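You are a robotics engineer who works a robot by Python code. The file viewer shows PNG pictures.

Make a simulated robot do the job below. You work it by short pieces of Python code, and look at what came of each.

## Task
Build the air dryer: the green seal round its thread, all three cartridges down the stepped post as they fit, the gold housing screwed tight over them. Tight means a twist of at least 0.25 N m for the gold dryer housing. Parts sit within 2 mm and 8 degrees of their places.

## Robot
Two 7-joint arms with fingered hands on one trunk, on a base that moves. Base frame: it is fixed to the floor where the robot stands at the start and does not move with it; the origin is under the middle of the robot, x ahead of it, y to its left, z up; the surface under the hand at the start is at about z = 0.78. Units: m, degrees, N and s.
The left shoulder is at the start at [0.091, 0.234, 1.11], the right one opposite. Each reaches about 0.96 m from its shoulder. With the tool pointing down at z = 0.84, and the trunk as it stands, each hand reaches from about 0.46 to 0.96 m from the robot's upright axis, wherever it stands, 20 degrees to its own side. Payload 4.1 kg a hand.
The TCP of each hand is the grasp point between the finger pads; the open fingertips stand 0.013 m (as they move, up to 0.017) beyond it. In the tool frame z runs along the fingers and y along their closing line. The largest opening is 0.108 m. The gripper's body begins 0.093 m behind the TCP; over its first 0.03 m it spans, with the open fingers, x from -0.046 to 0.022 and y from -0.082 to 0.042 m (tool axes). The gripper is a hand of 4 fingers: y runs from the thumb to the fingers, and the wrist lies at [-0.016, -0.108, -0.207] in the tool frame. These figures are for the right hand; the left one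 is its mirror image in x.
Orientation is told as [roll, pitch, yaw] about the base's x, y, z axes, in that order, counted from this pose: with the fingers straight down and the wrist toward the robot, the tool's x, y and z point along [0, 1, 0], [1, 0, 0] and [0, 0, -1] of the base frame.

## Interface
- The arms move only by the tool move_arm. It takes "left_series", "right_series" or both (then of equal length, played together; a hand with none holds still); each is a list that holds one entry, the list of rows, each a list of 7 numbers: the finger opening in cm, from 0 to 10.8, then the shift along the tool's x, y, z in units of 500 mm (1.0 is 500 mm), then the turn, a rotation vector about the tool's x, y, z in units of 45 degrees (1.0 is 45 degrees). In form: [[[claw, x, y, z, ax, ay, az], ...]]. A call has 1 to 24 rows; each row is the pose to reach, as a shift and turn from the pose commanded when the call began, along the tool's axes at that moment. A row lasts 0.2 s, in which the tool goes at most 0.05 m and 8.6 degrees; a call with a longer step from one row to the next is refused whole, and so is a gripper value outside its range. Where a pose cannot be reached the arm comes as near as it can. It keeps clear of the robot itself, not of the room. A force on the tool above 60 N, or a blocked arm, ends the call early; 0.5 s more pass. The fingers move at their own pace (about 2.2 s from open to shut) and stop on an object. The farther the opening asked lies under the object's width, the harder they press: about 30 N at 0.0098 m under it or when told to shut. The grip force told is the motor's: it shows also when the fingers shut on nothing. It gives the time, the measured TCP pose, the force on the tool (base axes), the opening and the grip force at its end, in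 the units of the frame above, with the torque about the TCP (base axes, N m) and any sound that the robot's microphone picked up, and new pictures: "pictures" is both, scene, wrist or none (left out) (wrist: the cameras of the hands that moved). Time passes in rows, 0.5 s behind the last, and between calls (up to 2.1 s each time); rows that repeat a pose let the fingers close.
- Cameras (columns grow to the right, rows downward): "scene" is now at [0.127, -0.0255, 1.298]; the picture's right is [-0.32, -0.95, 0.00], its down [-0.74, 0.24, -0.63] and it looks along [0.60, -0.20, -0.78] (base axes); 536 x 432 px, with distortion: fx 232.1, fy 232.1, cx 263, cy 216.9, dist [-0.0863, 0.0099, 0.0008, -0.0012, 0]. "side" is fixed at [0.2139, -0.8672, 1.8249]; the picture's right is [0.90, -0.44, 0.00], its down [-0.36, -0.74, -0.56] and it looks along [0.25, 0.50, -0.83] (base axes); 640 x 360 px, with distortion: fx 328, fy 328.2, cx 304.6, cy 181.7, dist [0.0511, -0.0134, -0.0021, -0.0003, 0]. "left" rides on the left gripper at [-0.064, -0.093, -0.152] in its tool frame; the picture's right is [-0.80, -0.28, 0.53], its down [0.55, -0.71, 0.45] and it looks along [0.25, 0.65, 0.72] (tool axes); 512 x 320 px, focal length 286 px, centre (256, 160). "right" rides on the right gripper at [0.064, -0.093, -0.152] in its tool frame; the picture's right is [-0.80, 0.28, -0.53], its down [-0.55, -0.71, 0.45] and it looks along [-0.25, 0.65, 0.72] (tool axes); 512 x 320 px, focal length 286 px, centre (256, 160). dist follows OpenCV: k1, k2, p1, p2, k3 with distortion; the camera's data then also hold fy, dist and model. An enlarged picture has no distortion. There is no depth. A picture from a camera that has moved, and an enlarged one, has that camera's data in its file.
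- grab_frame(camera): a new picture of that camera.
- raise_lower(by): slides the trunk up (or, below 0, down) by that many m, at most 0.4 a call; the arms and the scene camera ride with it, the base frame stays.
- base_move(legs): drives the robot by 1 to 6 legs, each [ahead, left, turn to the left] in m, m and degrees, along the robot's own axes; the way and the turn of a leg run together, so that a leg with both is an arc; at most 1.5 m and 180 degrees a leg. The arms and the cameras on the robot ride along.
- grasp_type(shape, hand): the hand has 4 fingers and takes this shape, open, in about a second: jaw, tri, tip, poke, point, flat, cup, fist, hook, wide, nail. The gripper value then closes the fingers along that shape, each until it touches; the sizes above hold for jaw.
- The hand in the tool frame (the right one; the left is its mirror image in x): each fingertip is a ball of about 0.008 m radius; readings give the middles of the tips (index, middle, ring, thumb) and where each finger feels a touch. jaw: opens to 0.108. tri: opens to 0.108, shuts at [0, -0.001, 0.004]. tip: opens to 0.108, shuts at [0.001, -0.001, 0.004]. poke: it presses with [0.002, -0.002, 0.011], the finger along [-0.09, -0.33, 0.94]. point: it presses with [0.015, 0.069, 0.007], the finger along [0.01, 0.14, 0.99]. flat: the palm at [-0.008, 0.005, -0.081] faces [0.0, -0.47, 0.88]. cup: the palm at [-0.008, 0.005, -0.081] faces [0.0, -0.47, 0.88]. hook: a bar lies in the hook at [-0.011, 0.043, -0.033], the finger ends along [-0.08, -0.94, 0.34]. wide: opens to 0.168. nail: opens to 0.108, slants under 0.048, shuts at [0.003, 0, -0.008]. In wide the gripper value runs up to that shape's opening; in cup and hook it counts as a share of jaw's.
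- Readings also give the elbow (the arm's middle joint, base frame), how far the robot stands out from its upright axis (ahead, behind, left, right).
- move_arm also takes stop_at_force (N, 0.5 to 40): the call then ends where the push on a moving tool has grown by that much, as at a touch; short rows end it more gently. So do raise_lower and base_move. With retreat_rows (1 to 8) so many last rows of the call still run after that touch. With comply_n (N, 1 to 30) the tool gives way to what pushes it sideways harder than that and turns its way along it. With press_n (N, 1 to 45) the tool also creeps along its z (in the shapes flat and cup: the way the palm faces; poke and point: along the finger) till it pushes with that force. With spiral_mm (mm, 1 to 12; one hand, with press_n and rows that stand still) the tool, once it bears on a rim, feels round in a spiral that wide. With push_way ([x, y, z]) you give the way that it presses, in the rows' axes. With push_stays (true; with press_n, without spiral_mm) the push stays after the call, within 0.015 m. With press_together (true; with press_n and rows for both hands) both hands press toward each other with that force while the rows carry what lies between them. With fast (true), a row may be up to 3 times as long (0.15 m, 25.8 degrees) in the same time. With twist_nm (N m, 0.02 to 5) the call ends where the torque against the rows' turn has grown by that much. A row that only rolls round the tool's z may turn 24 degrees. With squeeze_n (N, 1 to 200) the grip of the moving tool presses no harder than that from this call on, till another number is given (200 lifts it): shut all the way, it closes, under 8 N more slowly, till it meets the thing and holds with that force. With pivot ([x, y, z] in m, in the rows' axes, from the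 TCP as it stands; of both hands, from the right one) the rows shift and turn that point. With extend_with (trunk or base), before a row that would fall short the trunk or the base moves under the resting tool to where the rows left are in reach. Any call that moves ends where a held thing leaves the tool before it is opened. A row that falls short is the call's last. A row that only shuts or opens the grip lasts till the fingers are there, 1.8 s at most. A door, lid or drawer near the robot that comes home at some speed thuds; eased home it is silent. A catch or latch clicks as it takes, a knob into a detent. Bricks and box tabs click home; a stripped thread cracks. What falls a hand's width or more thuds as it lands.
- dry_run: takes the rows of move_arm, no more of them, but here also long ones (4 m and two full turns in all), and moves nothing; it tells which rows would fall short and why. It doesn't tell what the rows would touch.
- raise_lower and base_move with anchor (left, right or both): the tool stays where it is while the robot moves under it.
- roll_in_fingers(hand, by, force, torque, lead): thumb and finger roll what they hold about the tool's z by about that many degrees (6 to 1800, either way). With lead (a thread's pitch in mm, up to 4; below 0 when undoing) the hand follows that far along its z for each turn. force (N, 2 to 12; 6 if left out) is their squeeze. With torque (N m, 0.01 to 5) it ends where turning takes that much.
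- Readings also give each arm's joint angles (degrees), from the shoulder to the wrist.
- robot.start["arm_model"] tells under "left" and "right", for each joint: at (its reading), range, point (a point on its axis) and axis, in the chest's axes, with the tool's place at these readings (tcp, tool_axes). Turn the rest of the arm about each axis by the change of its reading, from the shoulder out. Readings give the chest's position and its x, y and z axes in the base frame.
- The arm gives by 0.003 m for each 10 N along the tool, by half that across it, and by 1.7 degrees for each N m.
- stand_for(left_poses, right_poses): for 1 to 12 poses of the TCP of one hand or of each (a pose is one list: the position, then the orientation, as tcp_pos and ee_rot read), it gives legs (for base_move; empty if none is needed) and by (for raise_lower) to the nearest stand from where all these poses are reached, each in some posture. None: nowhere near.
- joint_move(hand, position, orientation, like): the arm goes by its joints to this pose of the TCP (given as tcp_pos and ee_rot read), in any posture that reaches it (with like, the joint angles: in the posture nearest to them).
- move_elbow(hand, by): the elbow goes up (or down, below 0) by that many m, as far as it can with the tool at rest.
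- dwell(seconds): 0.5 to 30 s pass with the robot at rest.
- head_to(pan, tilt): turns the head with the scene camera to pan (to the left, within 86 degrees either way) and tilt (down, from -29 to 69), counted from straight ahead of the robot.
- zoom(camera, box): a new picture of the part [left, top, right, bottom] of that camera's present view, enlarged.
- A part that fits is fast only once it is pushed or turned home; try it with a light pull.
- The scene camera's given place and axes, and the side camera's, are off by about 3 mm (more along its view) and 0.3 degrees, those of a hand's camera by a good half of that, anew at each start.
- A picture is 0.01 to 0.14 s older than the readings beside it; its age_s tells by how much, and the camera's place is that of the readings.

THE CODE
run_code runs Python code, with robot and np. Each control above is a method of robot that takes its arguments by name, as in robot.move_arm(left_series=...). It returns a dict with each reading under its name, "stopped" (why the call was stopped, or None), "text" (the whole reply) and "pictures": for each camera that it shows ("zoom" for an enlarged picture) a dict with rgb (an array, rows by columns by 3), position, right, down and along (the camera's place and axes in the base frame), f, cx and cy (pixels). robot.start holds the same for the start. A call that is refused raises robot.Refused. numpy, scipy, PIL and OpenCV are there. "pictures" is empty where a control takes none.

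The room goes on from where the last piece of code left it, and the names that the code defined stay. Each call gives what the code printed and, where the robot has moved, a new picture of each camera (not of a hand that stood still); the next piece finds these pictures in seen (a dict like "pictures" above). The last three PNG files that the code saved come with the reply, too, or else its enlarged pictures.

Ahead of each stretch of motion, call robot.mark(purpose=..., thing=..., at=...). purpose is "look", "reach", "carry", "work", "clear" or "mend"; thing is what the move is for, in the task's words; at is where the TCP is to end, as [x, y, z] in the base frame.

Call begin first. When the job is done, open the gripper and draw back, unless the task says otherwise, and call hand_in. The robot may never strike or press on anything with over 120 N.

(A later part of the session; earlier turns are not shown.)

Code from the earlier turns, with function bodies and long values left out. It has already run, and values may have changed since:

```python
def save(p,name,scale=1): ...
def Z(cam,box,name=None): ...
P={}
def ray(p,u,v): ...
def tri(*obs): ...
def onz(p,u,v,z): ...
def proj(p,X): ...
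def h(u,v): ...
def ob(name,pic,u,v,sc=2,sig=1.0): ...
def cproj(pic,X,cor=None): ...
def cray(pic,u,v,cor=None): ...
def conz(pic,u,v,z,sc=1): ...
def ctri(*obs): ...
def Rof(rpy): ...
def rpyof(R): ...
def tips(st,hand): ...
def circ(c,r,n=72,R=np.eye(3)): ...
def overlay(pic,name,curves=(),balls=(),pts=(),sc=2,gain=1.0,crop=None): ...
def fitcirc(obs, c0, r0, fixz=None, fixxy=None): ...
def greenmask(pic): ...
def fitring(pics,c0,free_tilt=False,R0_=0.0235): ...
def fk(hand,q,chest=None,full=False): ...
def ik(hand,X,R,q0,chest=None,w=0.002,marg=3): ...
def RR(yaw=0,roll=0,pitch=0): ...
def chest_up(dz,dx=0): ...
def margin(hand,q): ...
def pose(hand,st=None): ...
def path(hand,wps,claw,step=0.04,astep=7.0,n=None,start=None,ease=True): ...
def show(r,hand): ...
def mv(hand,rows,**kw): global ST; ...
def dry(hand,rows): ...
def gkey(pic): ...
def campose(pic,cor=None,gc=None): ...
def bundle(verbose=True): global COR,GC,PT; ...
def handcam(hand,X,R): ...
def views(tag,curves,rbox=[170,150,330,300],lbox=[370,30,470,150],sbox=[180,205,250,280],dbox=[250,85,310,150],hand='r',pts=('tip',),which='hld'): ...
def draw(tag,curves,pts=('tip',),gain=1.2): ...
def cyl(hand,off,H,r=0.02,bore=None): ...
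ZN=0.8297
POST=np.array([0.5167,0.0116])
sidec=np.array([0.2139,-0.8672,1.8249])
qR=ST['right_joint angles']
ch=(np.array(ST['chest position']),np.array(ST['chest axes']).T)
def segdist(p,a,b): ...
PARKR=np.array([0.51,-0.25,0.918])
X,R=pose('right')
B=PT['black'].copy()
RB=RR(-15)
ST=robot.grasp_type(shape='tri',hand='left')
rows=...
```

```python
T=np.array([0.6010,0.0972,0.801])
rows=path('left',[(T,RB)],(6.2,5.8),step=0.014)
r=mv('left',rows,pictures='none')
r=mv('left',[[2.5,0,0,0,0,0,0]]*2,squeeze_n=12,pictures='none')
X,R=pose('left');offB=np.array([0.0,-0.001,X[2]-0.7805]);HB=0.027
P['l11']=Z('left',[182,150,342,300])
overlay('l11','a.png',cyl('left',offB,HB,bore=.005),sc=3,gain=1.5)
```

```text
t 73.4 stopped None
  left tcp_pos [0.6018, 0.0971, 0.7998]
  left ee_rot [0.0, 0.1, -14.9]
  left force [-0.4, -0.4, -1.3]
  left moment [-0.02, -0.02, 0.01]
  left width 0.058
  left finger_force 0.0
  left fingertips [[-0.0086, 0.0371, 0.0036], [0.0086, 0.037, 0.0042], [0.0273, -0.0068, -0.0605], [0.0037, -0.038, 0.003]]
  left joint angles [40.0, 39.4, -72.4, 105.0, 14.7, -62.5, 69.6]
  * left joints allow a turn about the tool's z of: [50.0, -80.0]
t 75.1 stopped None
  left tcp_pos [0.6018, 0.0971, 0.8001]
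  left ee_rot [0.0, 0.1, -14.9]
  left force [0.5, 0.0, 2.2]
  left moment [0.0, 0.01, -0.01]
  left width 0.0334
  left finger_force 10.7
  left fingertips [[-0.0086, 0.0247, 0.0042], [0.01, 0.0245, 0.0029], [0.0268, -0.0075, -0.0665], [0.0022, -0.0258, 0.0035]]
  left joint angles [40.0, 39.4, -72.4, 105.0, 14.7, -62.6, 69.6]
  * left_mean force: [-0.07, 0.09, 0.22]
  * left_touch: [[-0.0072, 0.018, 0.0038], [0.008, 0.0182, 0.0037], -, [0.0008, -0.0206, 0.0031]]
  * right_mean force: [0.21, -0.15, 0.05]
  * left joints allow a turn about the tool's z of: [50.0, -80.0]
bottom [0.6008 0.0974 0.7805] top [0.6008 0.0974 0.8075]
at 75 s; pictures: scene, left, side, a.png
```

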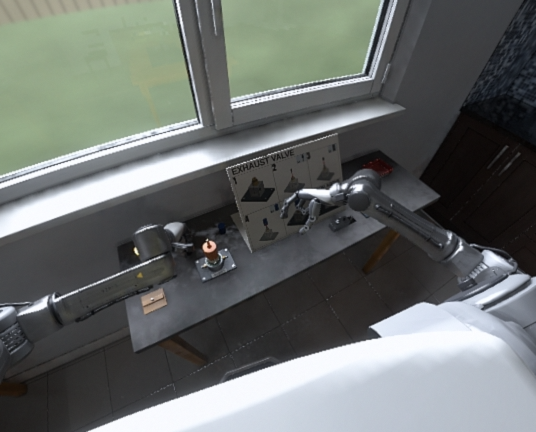

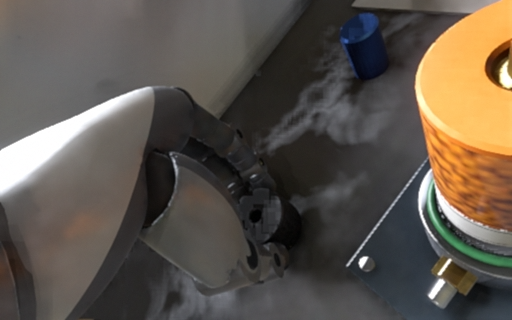

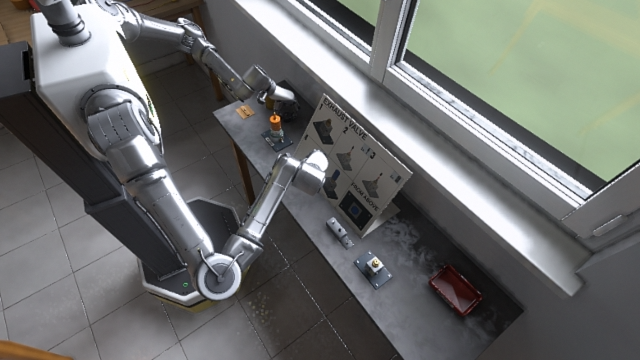

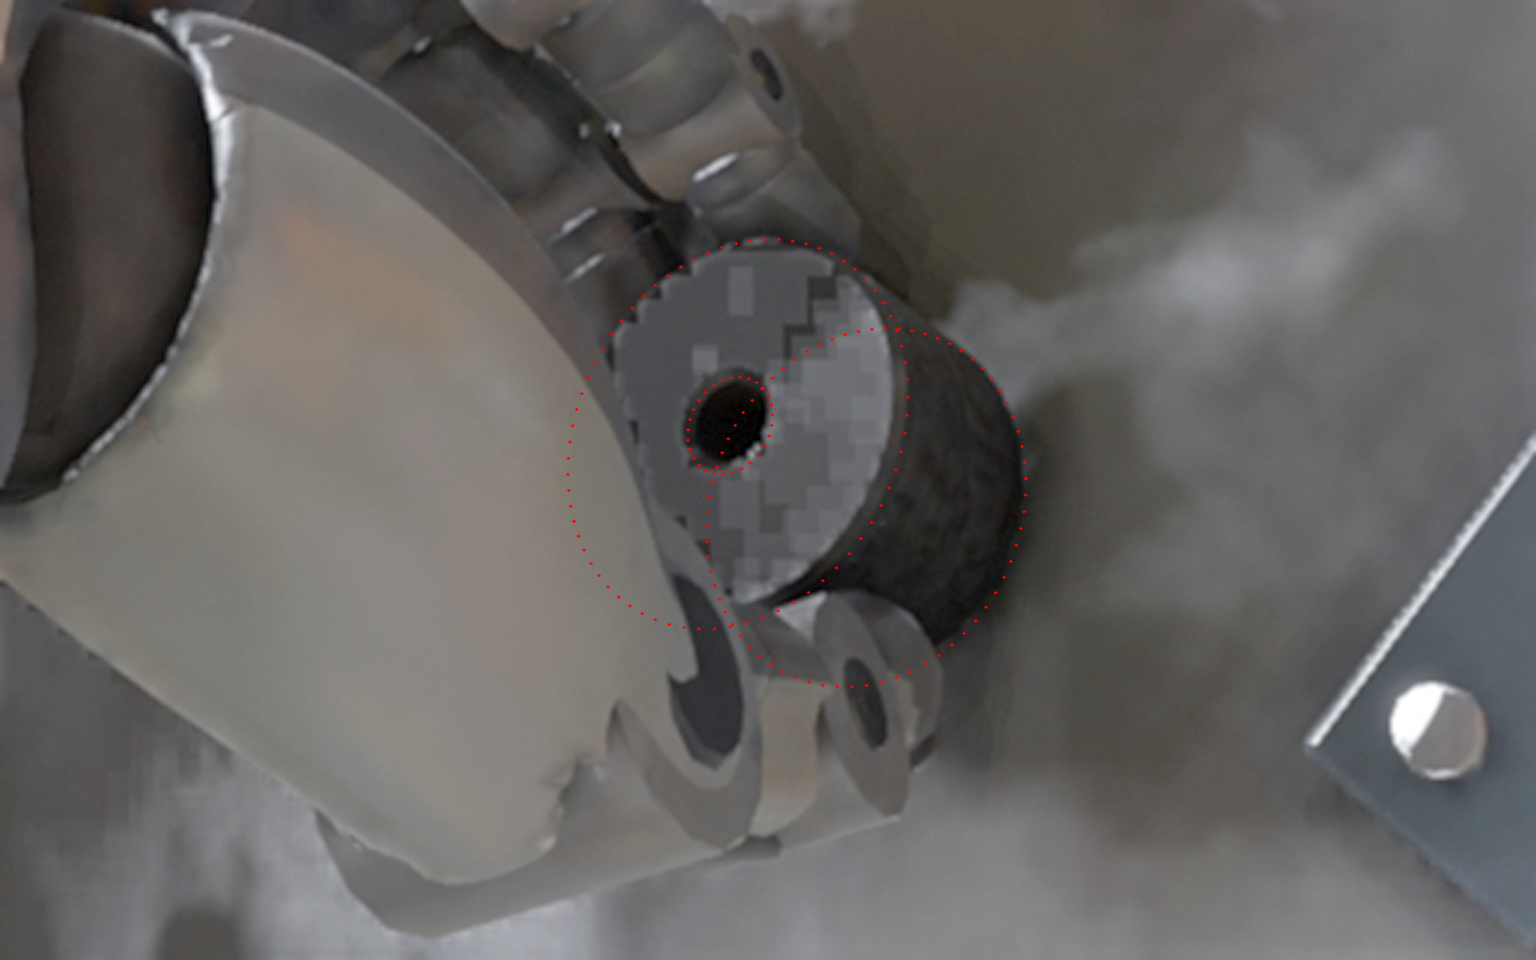

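```python
X,R=pose('left');RPL=RR(-15)
offB=np.array([0.0003,-0.0008,0.0196])
T=np.r_[POST,0.937]-RPL@offB
rows=path('left',[(X+[-0.003,0,0.04],R),([0.578,0.085,0.915],RB),([0.54,0.04,0.963],RPL),(T,RPL)],2.5,step=0.035)
dry('left',rows)
robot.mark(purpose='carry',thing='black cartridge',at=[0.517,0.012,0.916])
r=mv('left',rows,pictures='none')
views('b1',cyl('left',offB,HB,bore=0.005),lbox=[182,150,342,300],rbox=[0,20,130,140])
```

```text
9 rows: every row is in reach
left fingertips at the last pose, as now bent (base frame): [[0.536, -0.004, 0.952], [0.541, 0.014, 0.952], [0.516, 0.039, 1.023], [0.491, 0.02, 0.953]]
t 77.4 stopped None
  left tcp_pos [0.5155, 0.0111, 0.9563]
  left ee_rot [0.0, -0.3, -15.1]
  left force [0.4, 0.2, -0.4]
  left moment [-0.01, 0.02, 0.0]
  left width 0.033
  left finger_force 13.0
  left fingertips [[-0.0088, 0.0228, 0.0037], [0.0098, 0.0228, 0.0037], [0.0263, -0.0047, -0.0713], [0.0022, -0.0258, 0.0035]]
  left joint angles [50.9, 34.8, -71.6, 130.2, 22.1, -93.4, 79.7]
  * left_touch: [[-0.0069, 0.0176, 0.0044], [0.0087, 0.0179, 0.004], -, [0.0014, -0.0203, 0.0032]]
  * left joints allow a turn about the tool's z of: [260.0, -70.0]
bottom [0.5149 0.0116 0.9367] top [0.5148 0.0116 0.9637]
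at 77 s; pictures: scene, left, side, a.png, b.png, c.png
```

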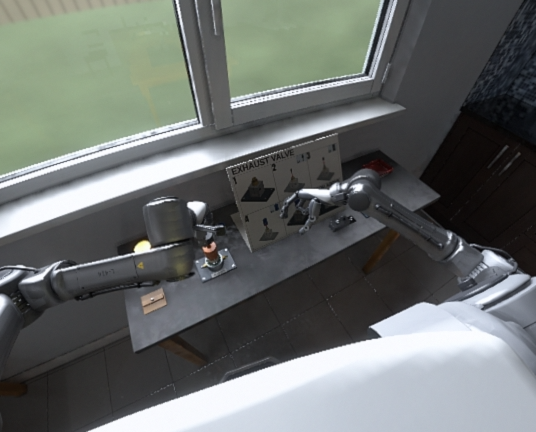

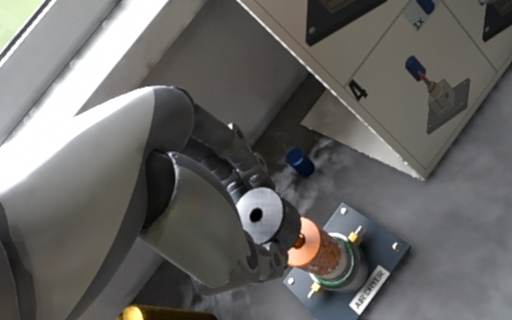

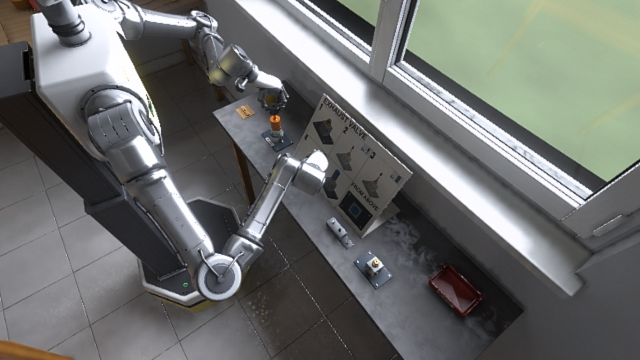

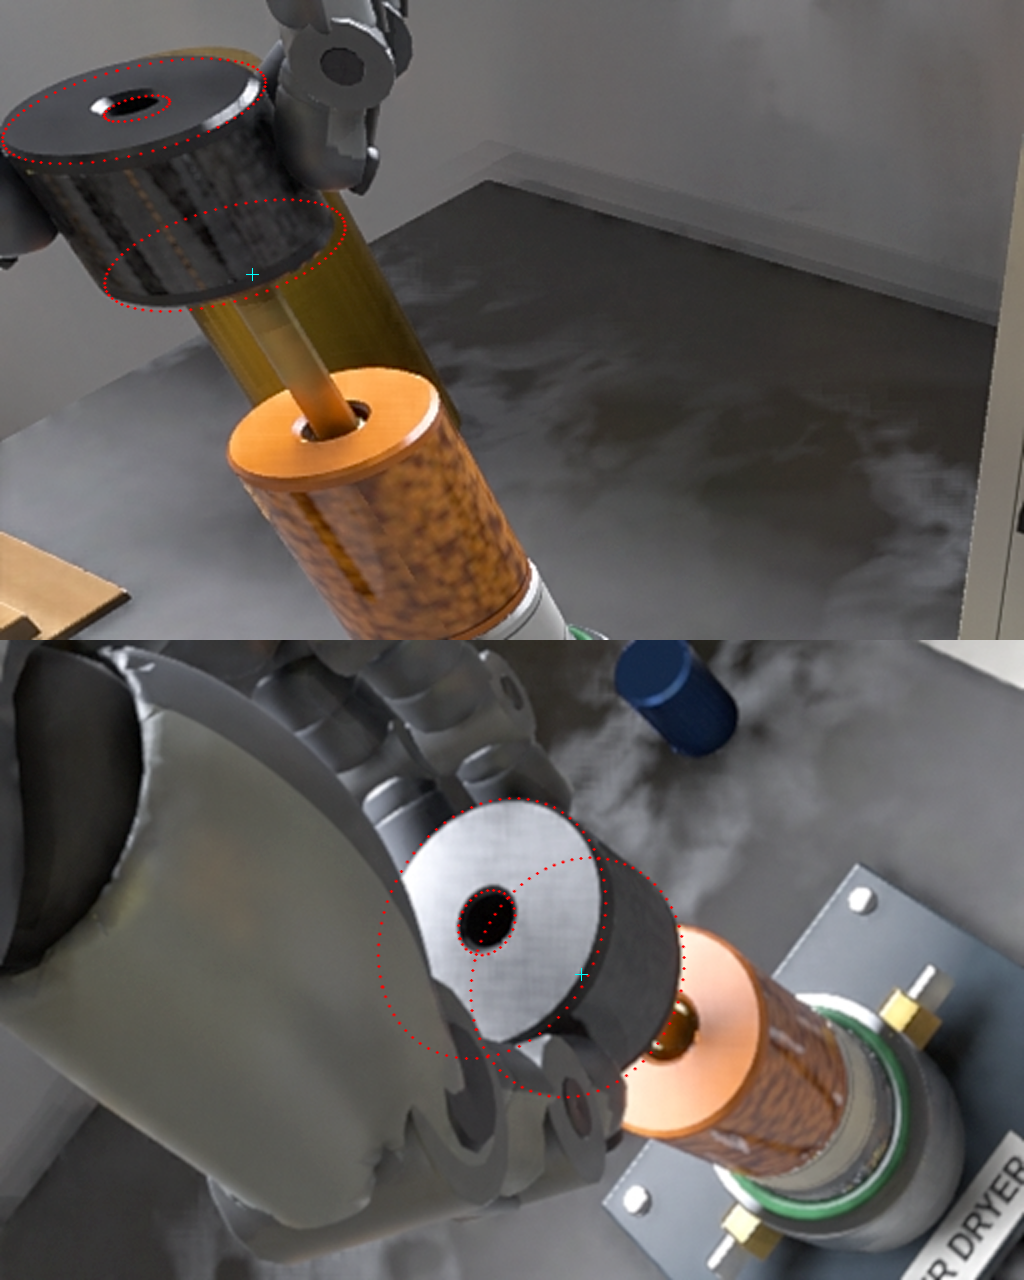

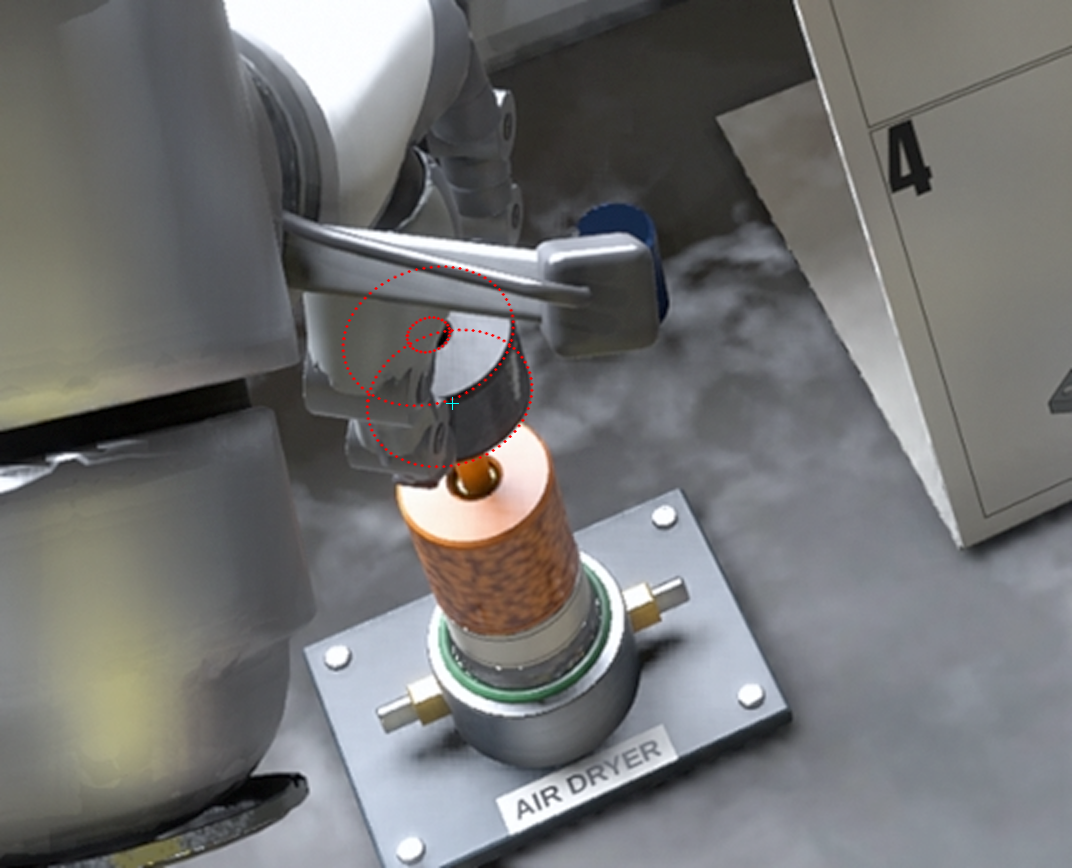

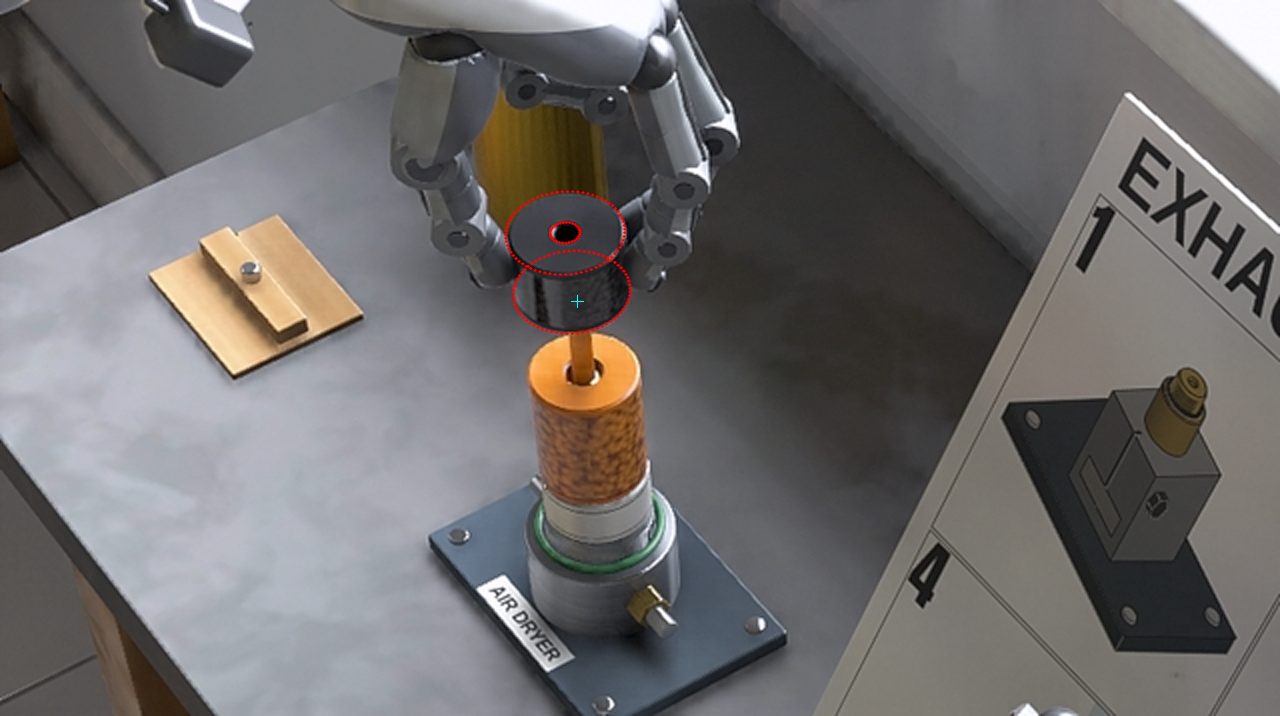

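```python
ob('b_fr','lb1',861,900-640);ob('b_fl','lb1',636,1200-640)
ob('otop','rb1',331,420);ob('otop','db1',584,372);ob('otop','sb1',474,479);ob('otop','lb1',669,1028-640,2,2);ob('otop','lo4',514,866-640);ob('otop','ro4',268,209)
ob('tc','rb1',491,181);ob('rp3','rb1',129,594)
bundle(['tip','otop'])
c,e=ctri(('rb1',129,102,2),('lb1',487,920-640,2),('db1',566,232,2));print('top',c,e)
```

```text
[[ 0.04  0.47 -5.14 -0.    0.04 -0.06]
 [ 0.28  1.65  3.37  0.11  0.02 -0.02]
 [-0.43 -1.02 -1.97 -0.11  0.17 -0.21]
 [ 0.99  0.55  1.8  -0.1   0.12 -0.12]]
l [0.359 0.214 0.962] [ 0.13 -0.02 -0.03  0.    0.   -0.02]
l [0.36  0.213 0.99 ] [-0.58 -0.57  0.37  0.06 -0.05 -0.02]
l [ 0.408 -0.026  1.109] [-0.06 -0.02 -0.05 -0.01  0.02  0.01]
l [0.421 0.242 1.118] [ 0.17 -0.08 -0.11  0.01  0.02 -0.  ]
l [0.422 0.242 1.117] [-0.1   0.08  0.07 -0.   -0.01  0.  ]
l [0.422 0.242 1.117] [-0.02  0.02 -0.24  0.    0.02  0.01]
l [0.426 0.026 1.119] [ 0.1   0.81 -0.01 -0.06 -0.03  0.03]
l [0.454 0.069 1.262] [ 0.23 -0.41 -0.13 -0.04  0.08 -0.06]
r [0.403 0.037 1.123] [ 0.02 -0.22  0.08  0.03  0.    0.  ]
r [0.409 0.043 1.109] [ 0.41  0.14  0.2  -0.01  0.04 -0.03]
r [ 0.421 -0.026  1.106] [-0.12  0.15 -0.17 -0.03  0.   -0.01]
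r [ 0.434 -0.315  1.077] [-0.45 -0.05 -0.36  0.02 -0.06 -0.01]
r [ 0.434 -0.314  1.077] [ 0.37  0.19  0.44 -0.05  0.07  0.  ]
r [ 0.442 -0.386  1.248] [-0.23  0.01 -0.12 -0.   -0.04  0.02]
r [ 0.622 -0.556  0.981] [ 0.22 -0.1   0.05  0.01  0.02 -0.  ]
s [ 0.127 -0.026  1.298] [ 0.04 -0.04 -0.17 -0.01 -0.   -0.03]
s [ 0.127 -0.026  1.479] [ 0.06 -0.08  0.02  0.02  0.01  0.  ]
s [ 0.127 -0.026  1.476] [-0.09  0.15  0.03 -0.01 -0.01  0.02]
tip [0.5167 0.0115 0.9317] [0.8 0.6 0.8] [('s_post6', [-0.4, -0.1]), ('l_post6', [-0.3, -0.7]), ('d_ring6', [-0.1, 0.4]), ('s2_post', [-0.0, 0.3]), ('l5', [0.7, 0.4]), ('l9', [0.0, -0.1]), ('d7', [-0.2, 0.3]), ('rw4', [-0.4, -0.1]), ('ro4', [-0.5, -0.2])]
otop [0.5161 0.0118 0.8979] [0.8 0.9 0.9] [('rb1', [0.3, 0.4]), ('db1', [-0.6, -0.3]), ('sb1', [0.1, -0.1]), ('lb1', [-1.8, -0.7]), ('lo4', [0.1, -0.1]), ('ro4', [-0.2, 0.1])]
top [0.5151 0.0113 0.9637] [0.1, 0.2, 0.2]
at 77 s; pictures: none, as the robot has not moved
```

```python
X,R=pose('left');d=np.array([0.0015,0.0002,0])
rows=path('left',[(X+d+[0,0,-0.001],R),(X+d+[0,0,-0.005],R),(X+d+[0,0,-0.043],R)],2.5,step=0.004,ease=False)
r=mv('left',rows,pictures='none',stop_at_force=6)
views('b2',cyl('left',offB,HB,bore=0.005),lbox=[182,150,342,300],rbox=[0,40,130,160])
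```

```text
t 80.3 stopped stopped in row 11 (left hand): the force on the tool changed by as much as was asked; the commanded pose now lies on the row's line, as far along as the tool got
  left tcp_pos [0.5187, 0.0123, 0.9181]
  left ee_rot [0.0, -0.2, -15.3]
  left force [-0.4, 0.8, 1.2]
  left moment [0.0, 0.01, -0.02]
  left width 0.0332
  left finger_force 11.6
  left fingertips [[-0.0103, 0.0227, 0.0044], [0.0098, 0.0228, 0.0037], [0.0263, -0.0047, -0.0713], [0.0022, -0.0258, 0.0035]]
  left joint angles [48.3, 34.6, -74.4, 126.6, 18.0, -89.0, 79.5]
  * left_touch: [[-0.0081, 0.0186, 0.0041], [0.0071, 0.0177, 0.0039], -, [0.0008, -0.0202, 0.0026]]
  * left joints allow a turn about the tool's z of: [260.0, -30.0]
  * stopped in row 11 (left hand): the force on the tool changed by as much as was asked; the commanded pose now lies on the row's line, as far along as the tool got
bottom [0.5181 0.0128 0.8985] top [0.518  0.0128 0.9255]
at 80 s; pictures: scene, left, side, a.png, b.png, c.png
```

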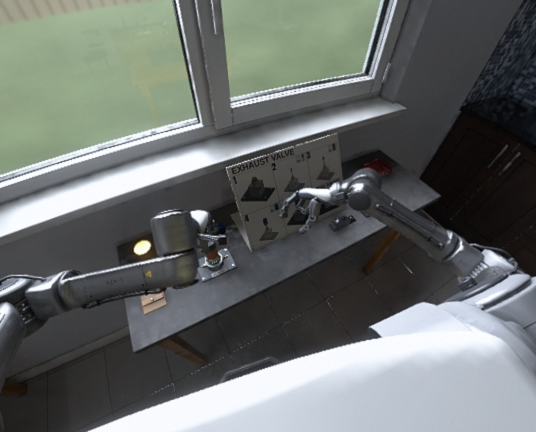

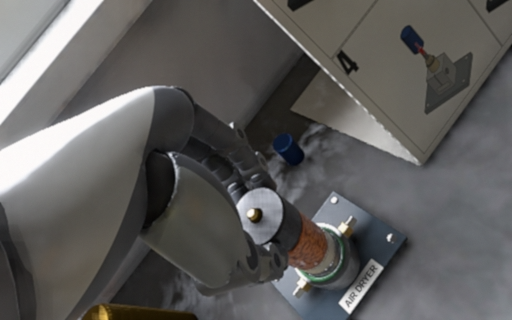

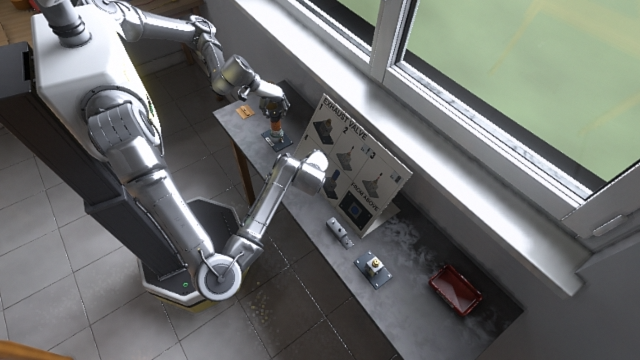

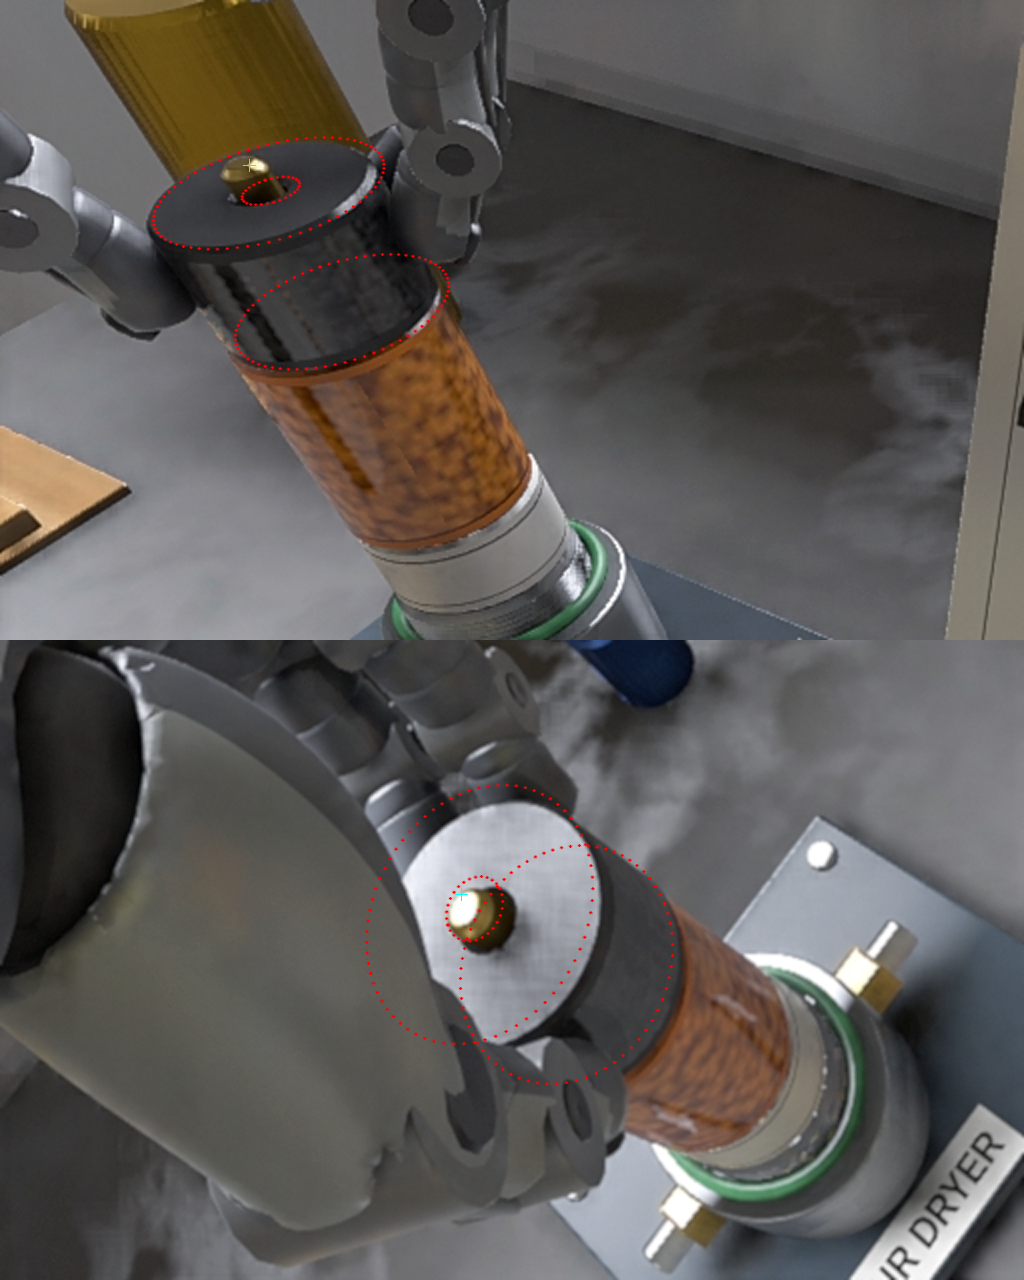

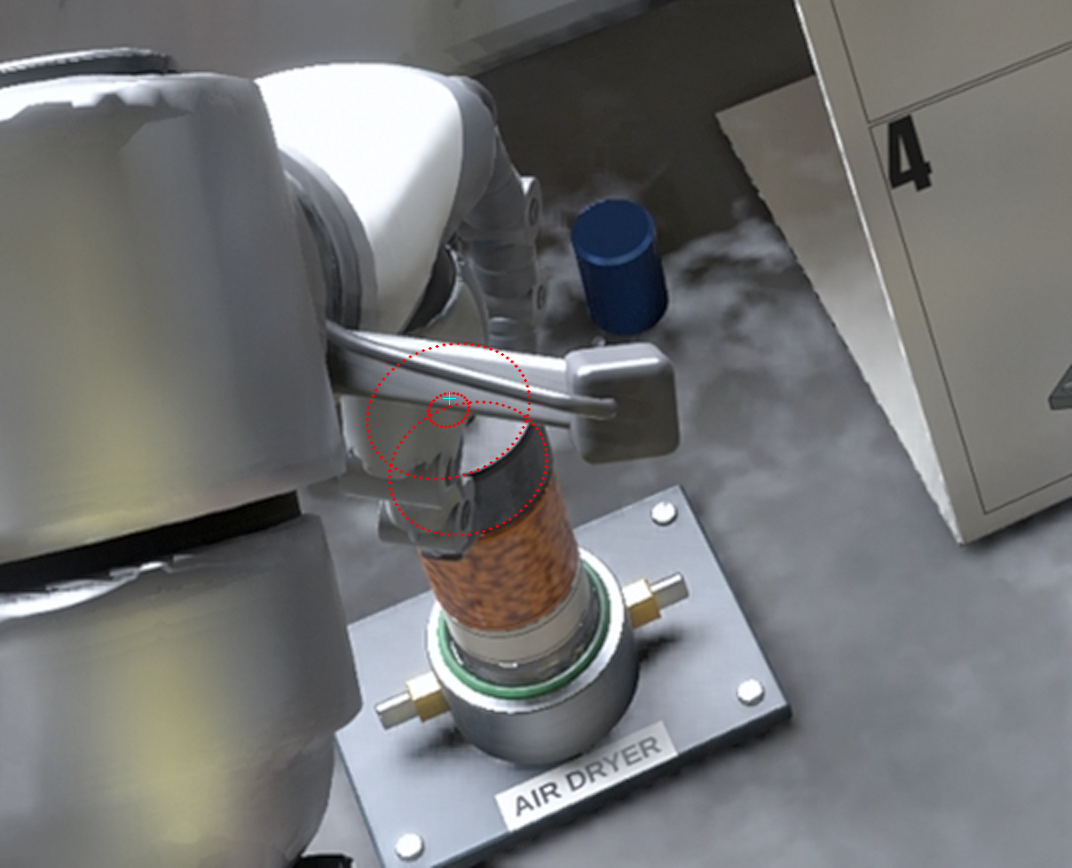

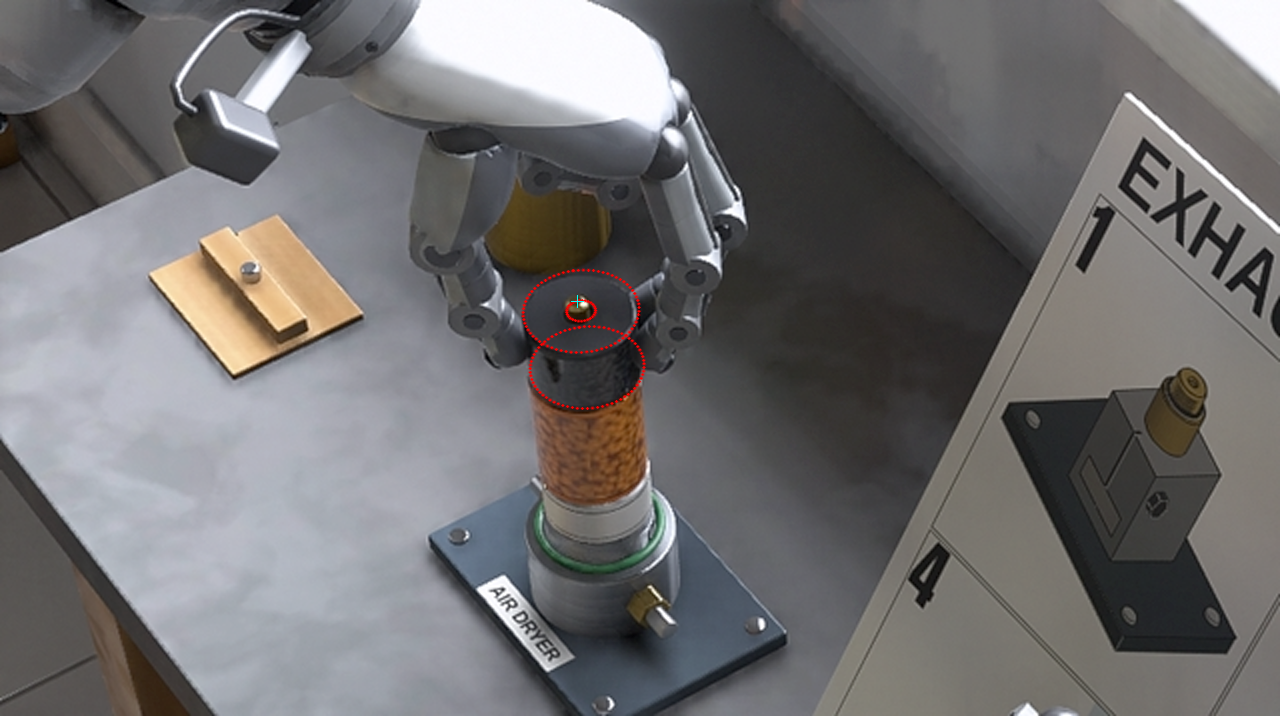

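```python
ch=(np.array(ST['chest position']),np.array(ST['chest axes']).T);qL=ST['left_joint angles']
for yaw in [0,10,20,30,40]:
    print(yaw,ik('left',np.r_[POST,1.045],RR(yaw),qL,ch),ik('left',np.r_[POST,.93],RR(yaw),qL,ch))
G=PT['gold'].copy();RG=RR(0)
X,R=pose('left')
robot.mark(purpose='clear',thing='black cartridge',at=[0.52,0.02,0.955])
rows=[[6.4,0,0,0,0,0,0]]+path('left',[(X+[0,0.001,0.02],R),(X+[0.003,0.012,0.04],R)],6.4,step=0.02,ease=False)
r=mv('left',rows,pictures='none')
rows=path('left',[([0.548,0.11,0.96],RR(-8)),([0.570,0.195,0.945],RG),([G[0]+0.001,G[1],0.92],RG)],(6.4,7.6),step=0.04)
dry('left',rows)
robot.mark(purpose='reach',thing='gold housing',at=[0.574,0.205,0.885])
r=mv('left',rows,pictures='none')
P['l12']=Z('left',[182,150,382,320]);P['r6']=Z('right',[0,50,170,210]);P['s13']=Z('scene',[180,225,245,285])
overlay('l12','a.png',[circ(G,.0235),circ([G[0],G[1],.781],.026)],balls=[(t,0.008) for t in tips(ST,'left')[[0,1,3]]],pts=[PT[k] for k in ['gold']],sc=2,gain=1.2)
save(P['r6'],'b.png',3);save(P['s13'],'c.png',2)
```

```text
0 (array([  61.2,   31.6,  -65.4,  133.6,   35. , -112. ,   95.5]), 0.0, 0.0) (array([  47.9,   29. ,  -72.2,  125.2,   17.1, -102.8,   90. ]), 0.0, 0.0)
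10 (array([  70.4,   33.5,  -73.5,  133.1,   42.8, -112. ,  113.4]), 0.0, 0.0) (array([  46.9,   25. ,  -70.8,  123.1,   15.7, -110.7,   96.2]), 0.0, 0.0)
20 (array([  78.1,   33.4,  -79.4,  131.9,   51.1, -112. ,  128.6]), 0.0, 0.0) (array([  58.5,   27.5,  -80.9,  123.2,   27.9, -112. ,  118.4]), 0.0, 0.0)
30 (array([  83.9,   32.2,  -83.2,  129.9,   59.6, -112. ,  141.5]), 0.0, 0.0) (array([  67.4,   27.2,  -87.5,  122.2,   39.5, -112. ,  136.1]), 0.0, 0.0)
40 (array([  88.2,   30.7,  -85.3,  127.2,   67.8, -112. ,  152.5]), 0.0, 0.0) (array([  73.1,   25.7,  -90.7,  120.3,   49.6, -112. ,  149.4]), 0.0, 0.0)
t 82.7 stopped None
  left tcp_pos [0.5193, 0.0223, 0.9568]
  left ee_rot [-0.1, -0.2, -15.3]
  left force [-1.0, 0.0, 0.1]
  left moment [0.01, 0.01, -0.03]
  left width 0.0637
  left finger_force 0.0
  left fingertips [[-0.0102, 0.0391, 0.0037], [0.009, 0.0399, 0.004], [0.027, -0.0084, -0.06], [0.0045, -0.0401, 0.0035]]
  left joint angles [50.5, 36.6, -70.5, 130.7, 22.9, -92.3, 78.6]
  * left joints allow a turn about the tool's z of: [260.0, -30.0]
8 rows: every row is in reach
left fingertips at the last pose, as now bent (base frame): [[0.614, 0.196, 0.917], [0.615, 0.215, 0.917], [0.567, 0.233, 0.981], [0.535, 0.21, 0.918]]
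t 84.8 stopped None
  left tcp_pos [0.5741, 0.2062, 0.9221]
  left ee_rot [0.2, 0.3, 0.0]
  left force [0.7, 0.2, -0.4]
  left moment [-0.02, -0.02, -0.02]
  left width 0.0761
  left finger_force 0.1
  left fingertips [[-0.0094, 0.046, 0.0045], [0.0087, 0.045, 0.0042], [0.027, -0.0084, -0.06], [0.0047, -0.0446, 0.0029]]
  left joint angles [39.2, 56.3, -61.9, 126.7, 23.3, -78.9, 77.8]
  * left joints allow a turn about the tool's z of: [250.0, -90.0]
at 85 s; pictures: scene, left, side, a.png, b.png, c.png
```

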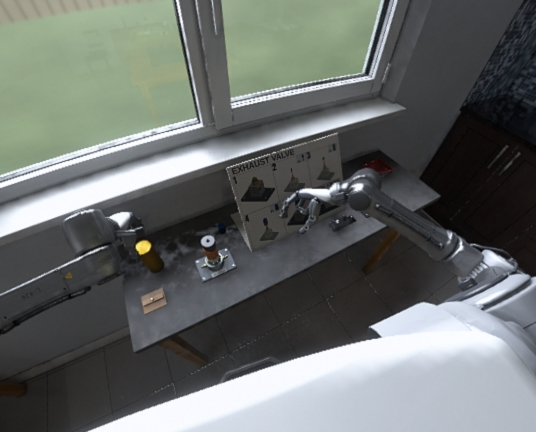

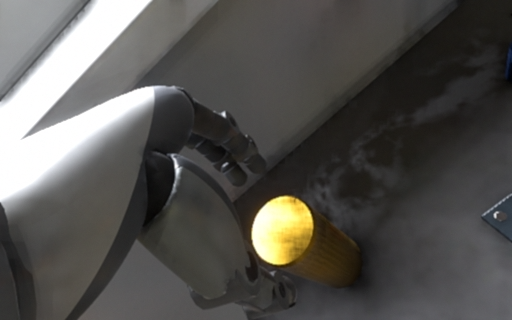

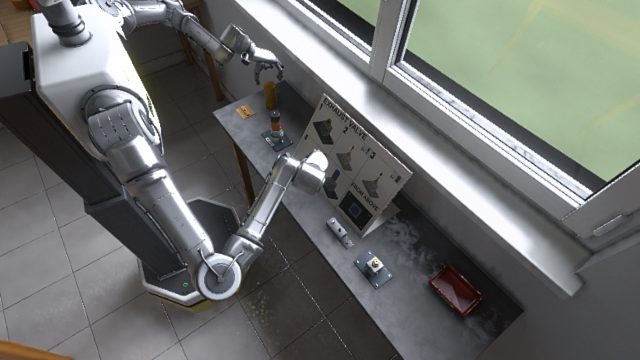

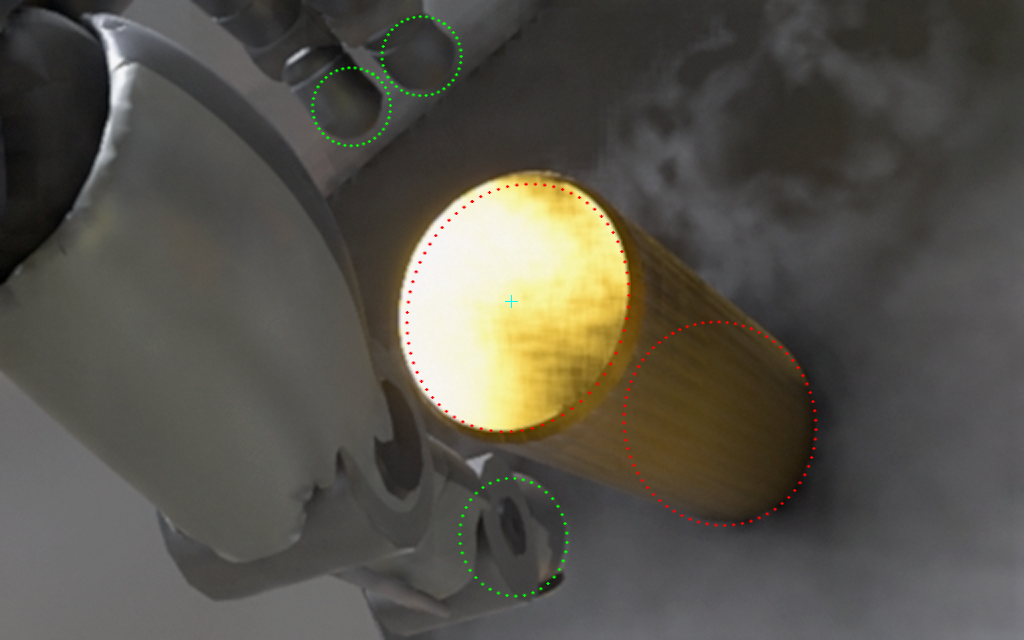

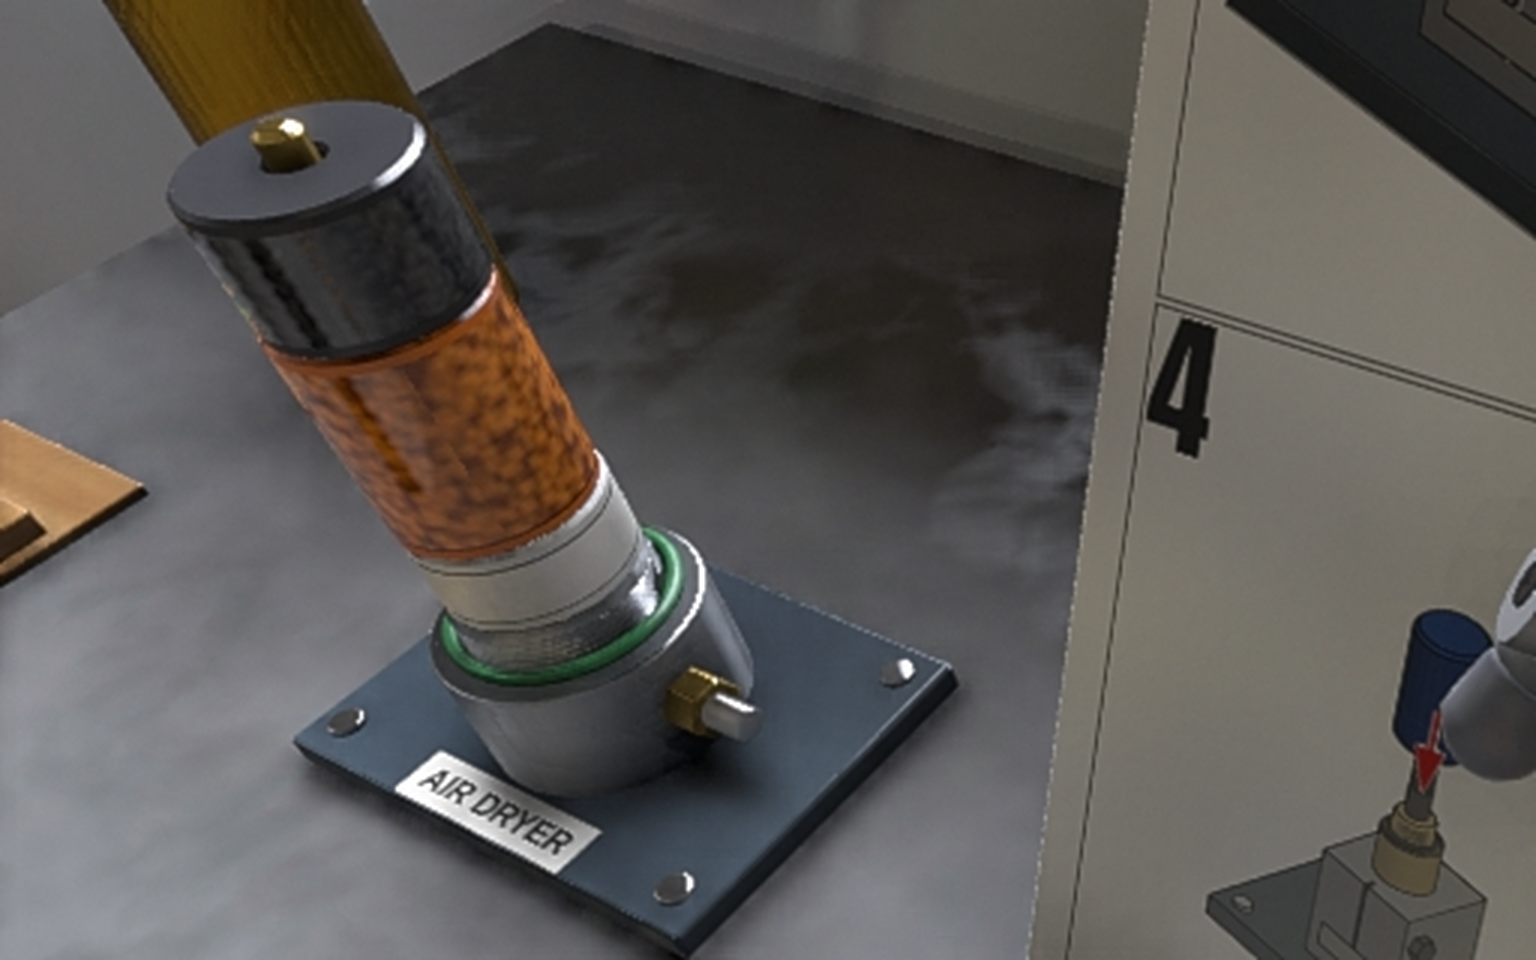

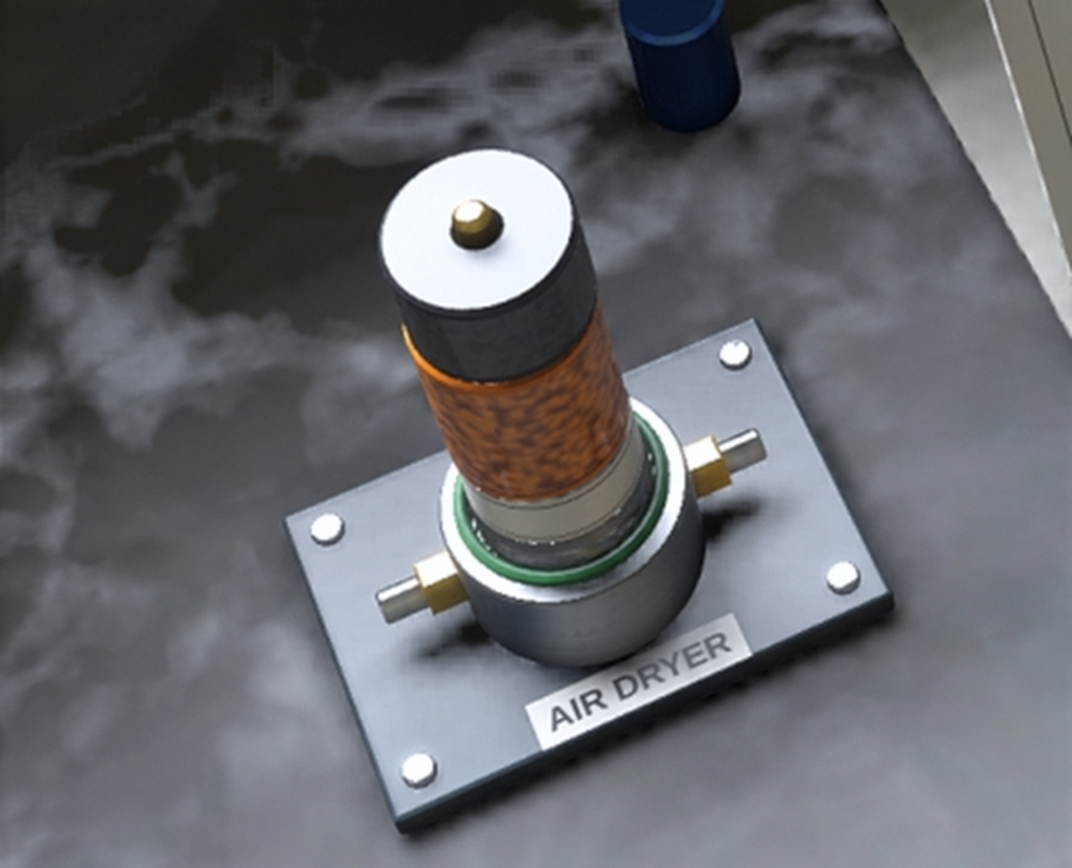

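```python
T=np.array([0.5743,0.2051,0.886])
rows=path('left',[(T,RG)],(7.6,6.8),step=0.014)
r=mv('left',rows,pictures='none')
r=mv('left',[[3.0,0,0,0,0,0,0]]*2,squeeze_n=18,pictures='none')
X,R=pose('left');HG=0.118;offG=np.array([0.0003,-0.0008,X[2]-0.7805])
P['l13']=Z('left',[182,150,382,320]);P['d10']=Z('side',[240,65,305,125])
c=cyl('left',offG,HG,r=.026)
overlay('l13','a.png',c,sc=2,gain=1.2);overlay('d10','b.png',c,sc=2,gain=1.2)
```

```text
t 86.1 stopped None
  left tcp_pos [0.5761, 0.2065, 0.8844]
  left ee_rot [0.0, -0.2, -0.1]
  left force [0.4, 0.3, -0.5]
  left moment [-0.01, 0.01, -0.03]
  left width 0.0686
  left finger_force 0.1
  left fingertips [[-0.0102, 0.0411, 0.0038], [0.0089, 0.0414, 0.003], [0.027, -0.0084, -0.06], [0.0039, -0.0419, 0.0025]]
  left joint angles [36.7, 54.6, -64.0, 123.1, 18.7, -75.3, 78.3]
  * left joints allow a turn about the tool's z of: [70.0, -50.0]
t 87.8 stopped None
  left tcp_pos [0.5761, 0.2064, 0.8845]
  left ee_rot [0.0, -0.3, -0.1]
  left force [-0.7, 0.2, 0.2]
  left moment [0.04, -0.03, 0.01]
  left width 0.0427
  left finger_force 18.3
  left fingertips [[-0.0097, 0.0298, 0.0053], [0.0104, 0.0277, 0.004], [0.0267, -0.007, -0.0682], [0.0036, -0.0313, 0.0032]]
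  left joint angles [36.6, 54.6, -64.0, 123.1, 18.6, -75.3, 78.3]
  * left_mean force: [-0.5, -0.01, -0.11]
  * left_touch: [[-0.0078, 0.024, 0.0041], [0.0079, 0.0231, 0.0034], -, [0.0037, -0.027, 0.0036]]
  * right_mean force: [0.04, -0.33, -0.07]
  * left joints allow a turn about the tool's z of: [70.0, -50.0]
bottom [0.5758 0.2067 0.7805] top [0.5752 0.2067 0.8985]
at 88 s; pictures: scene, left, side, a.png, b.png
```

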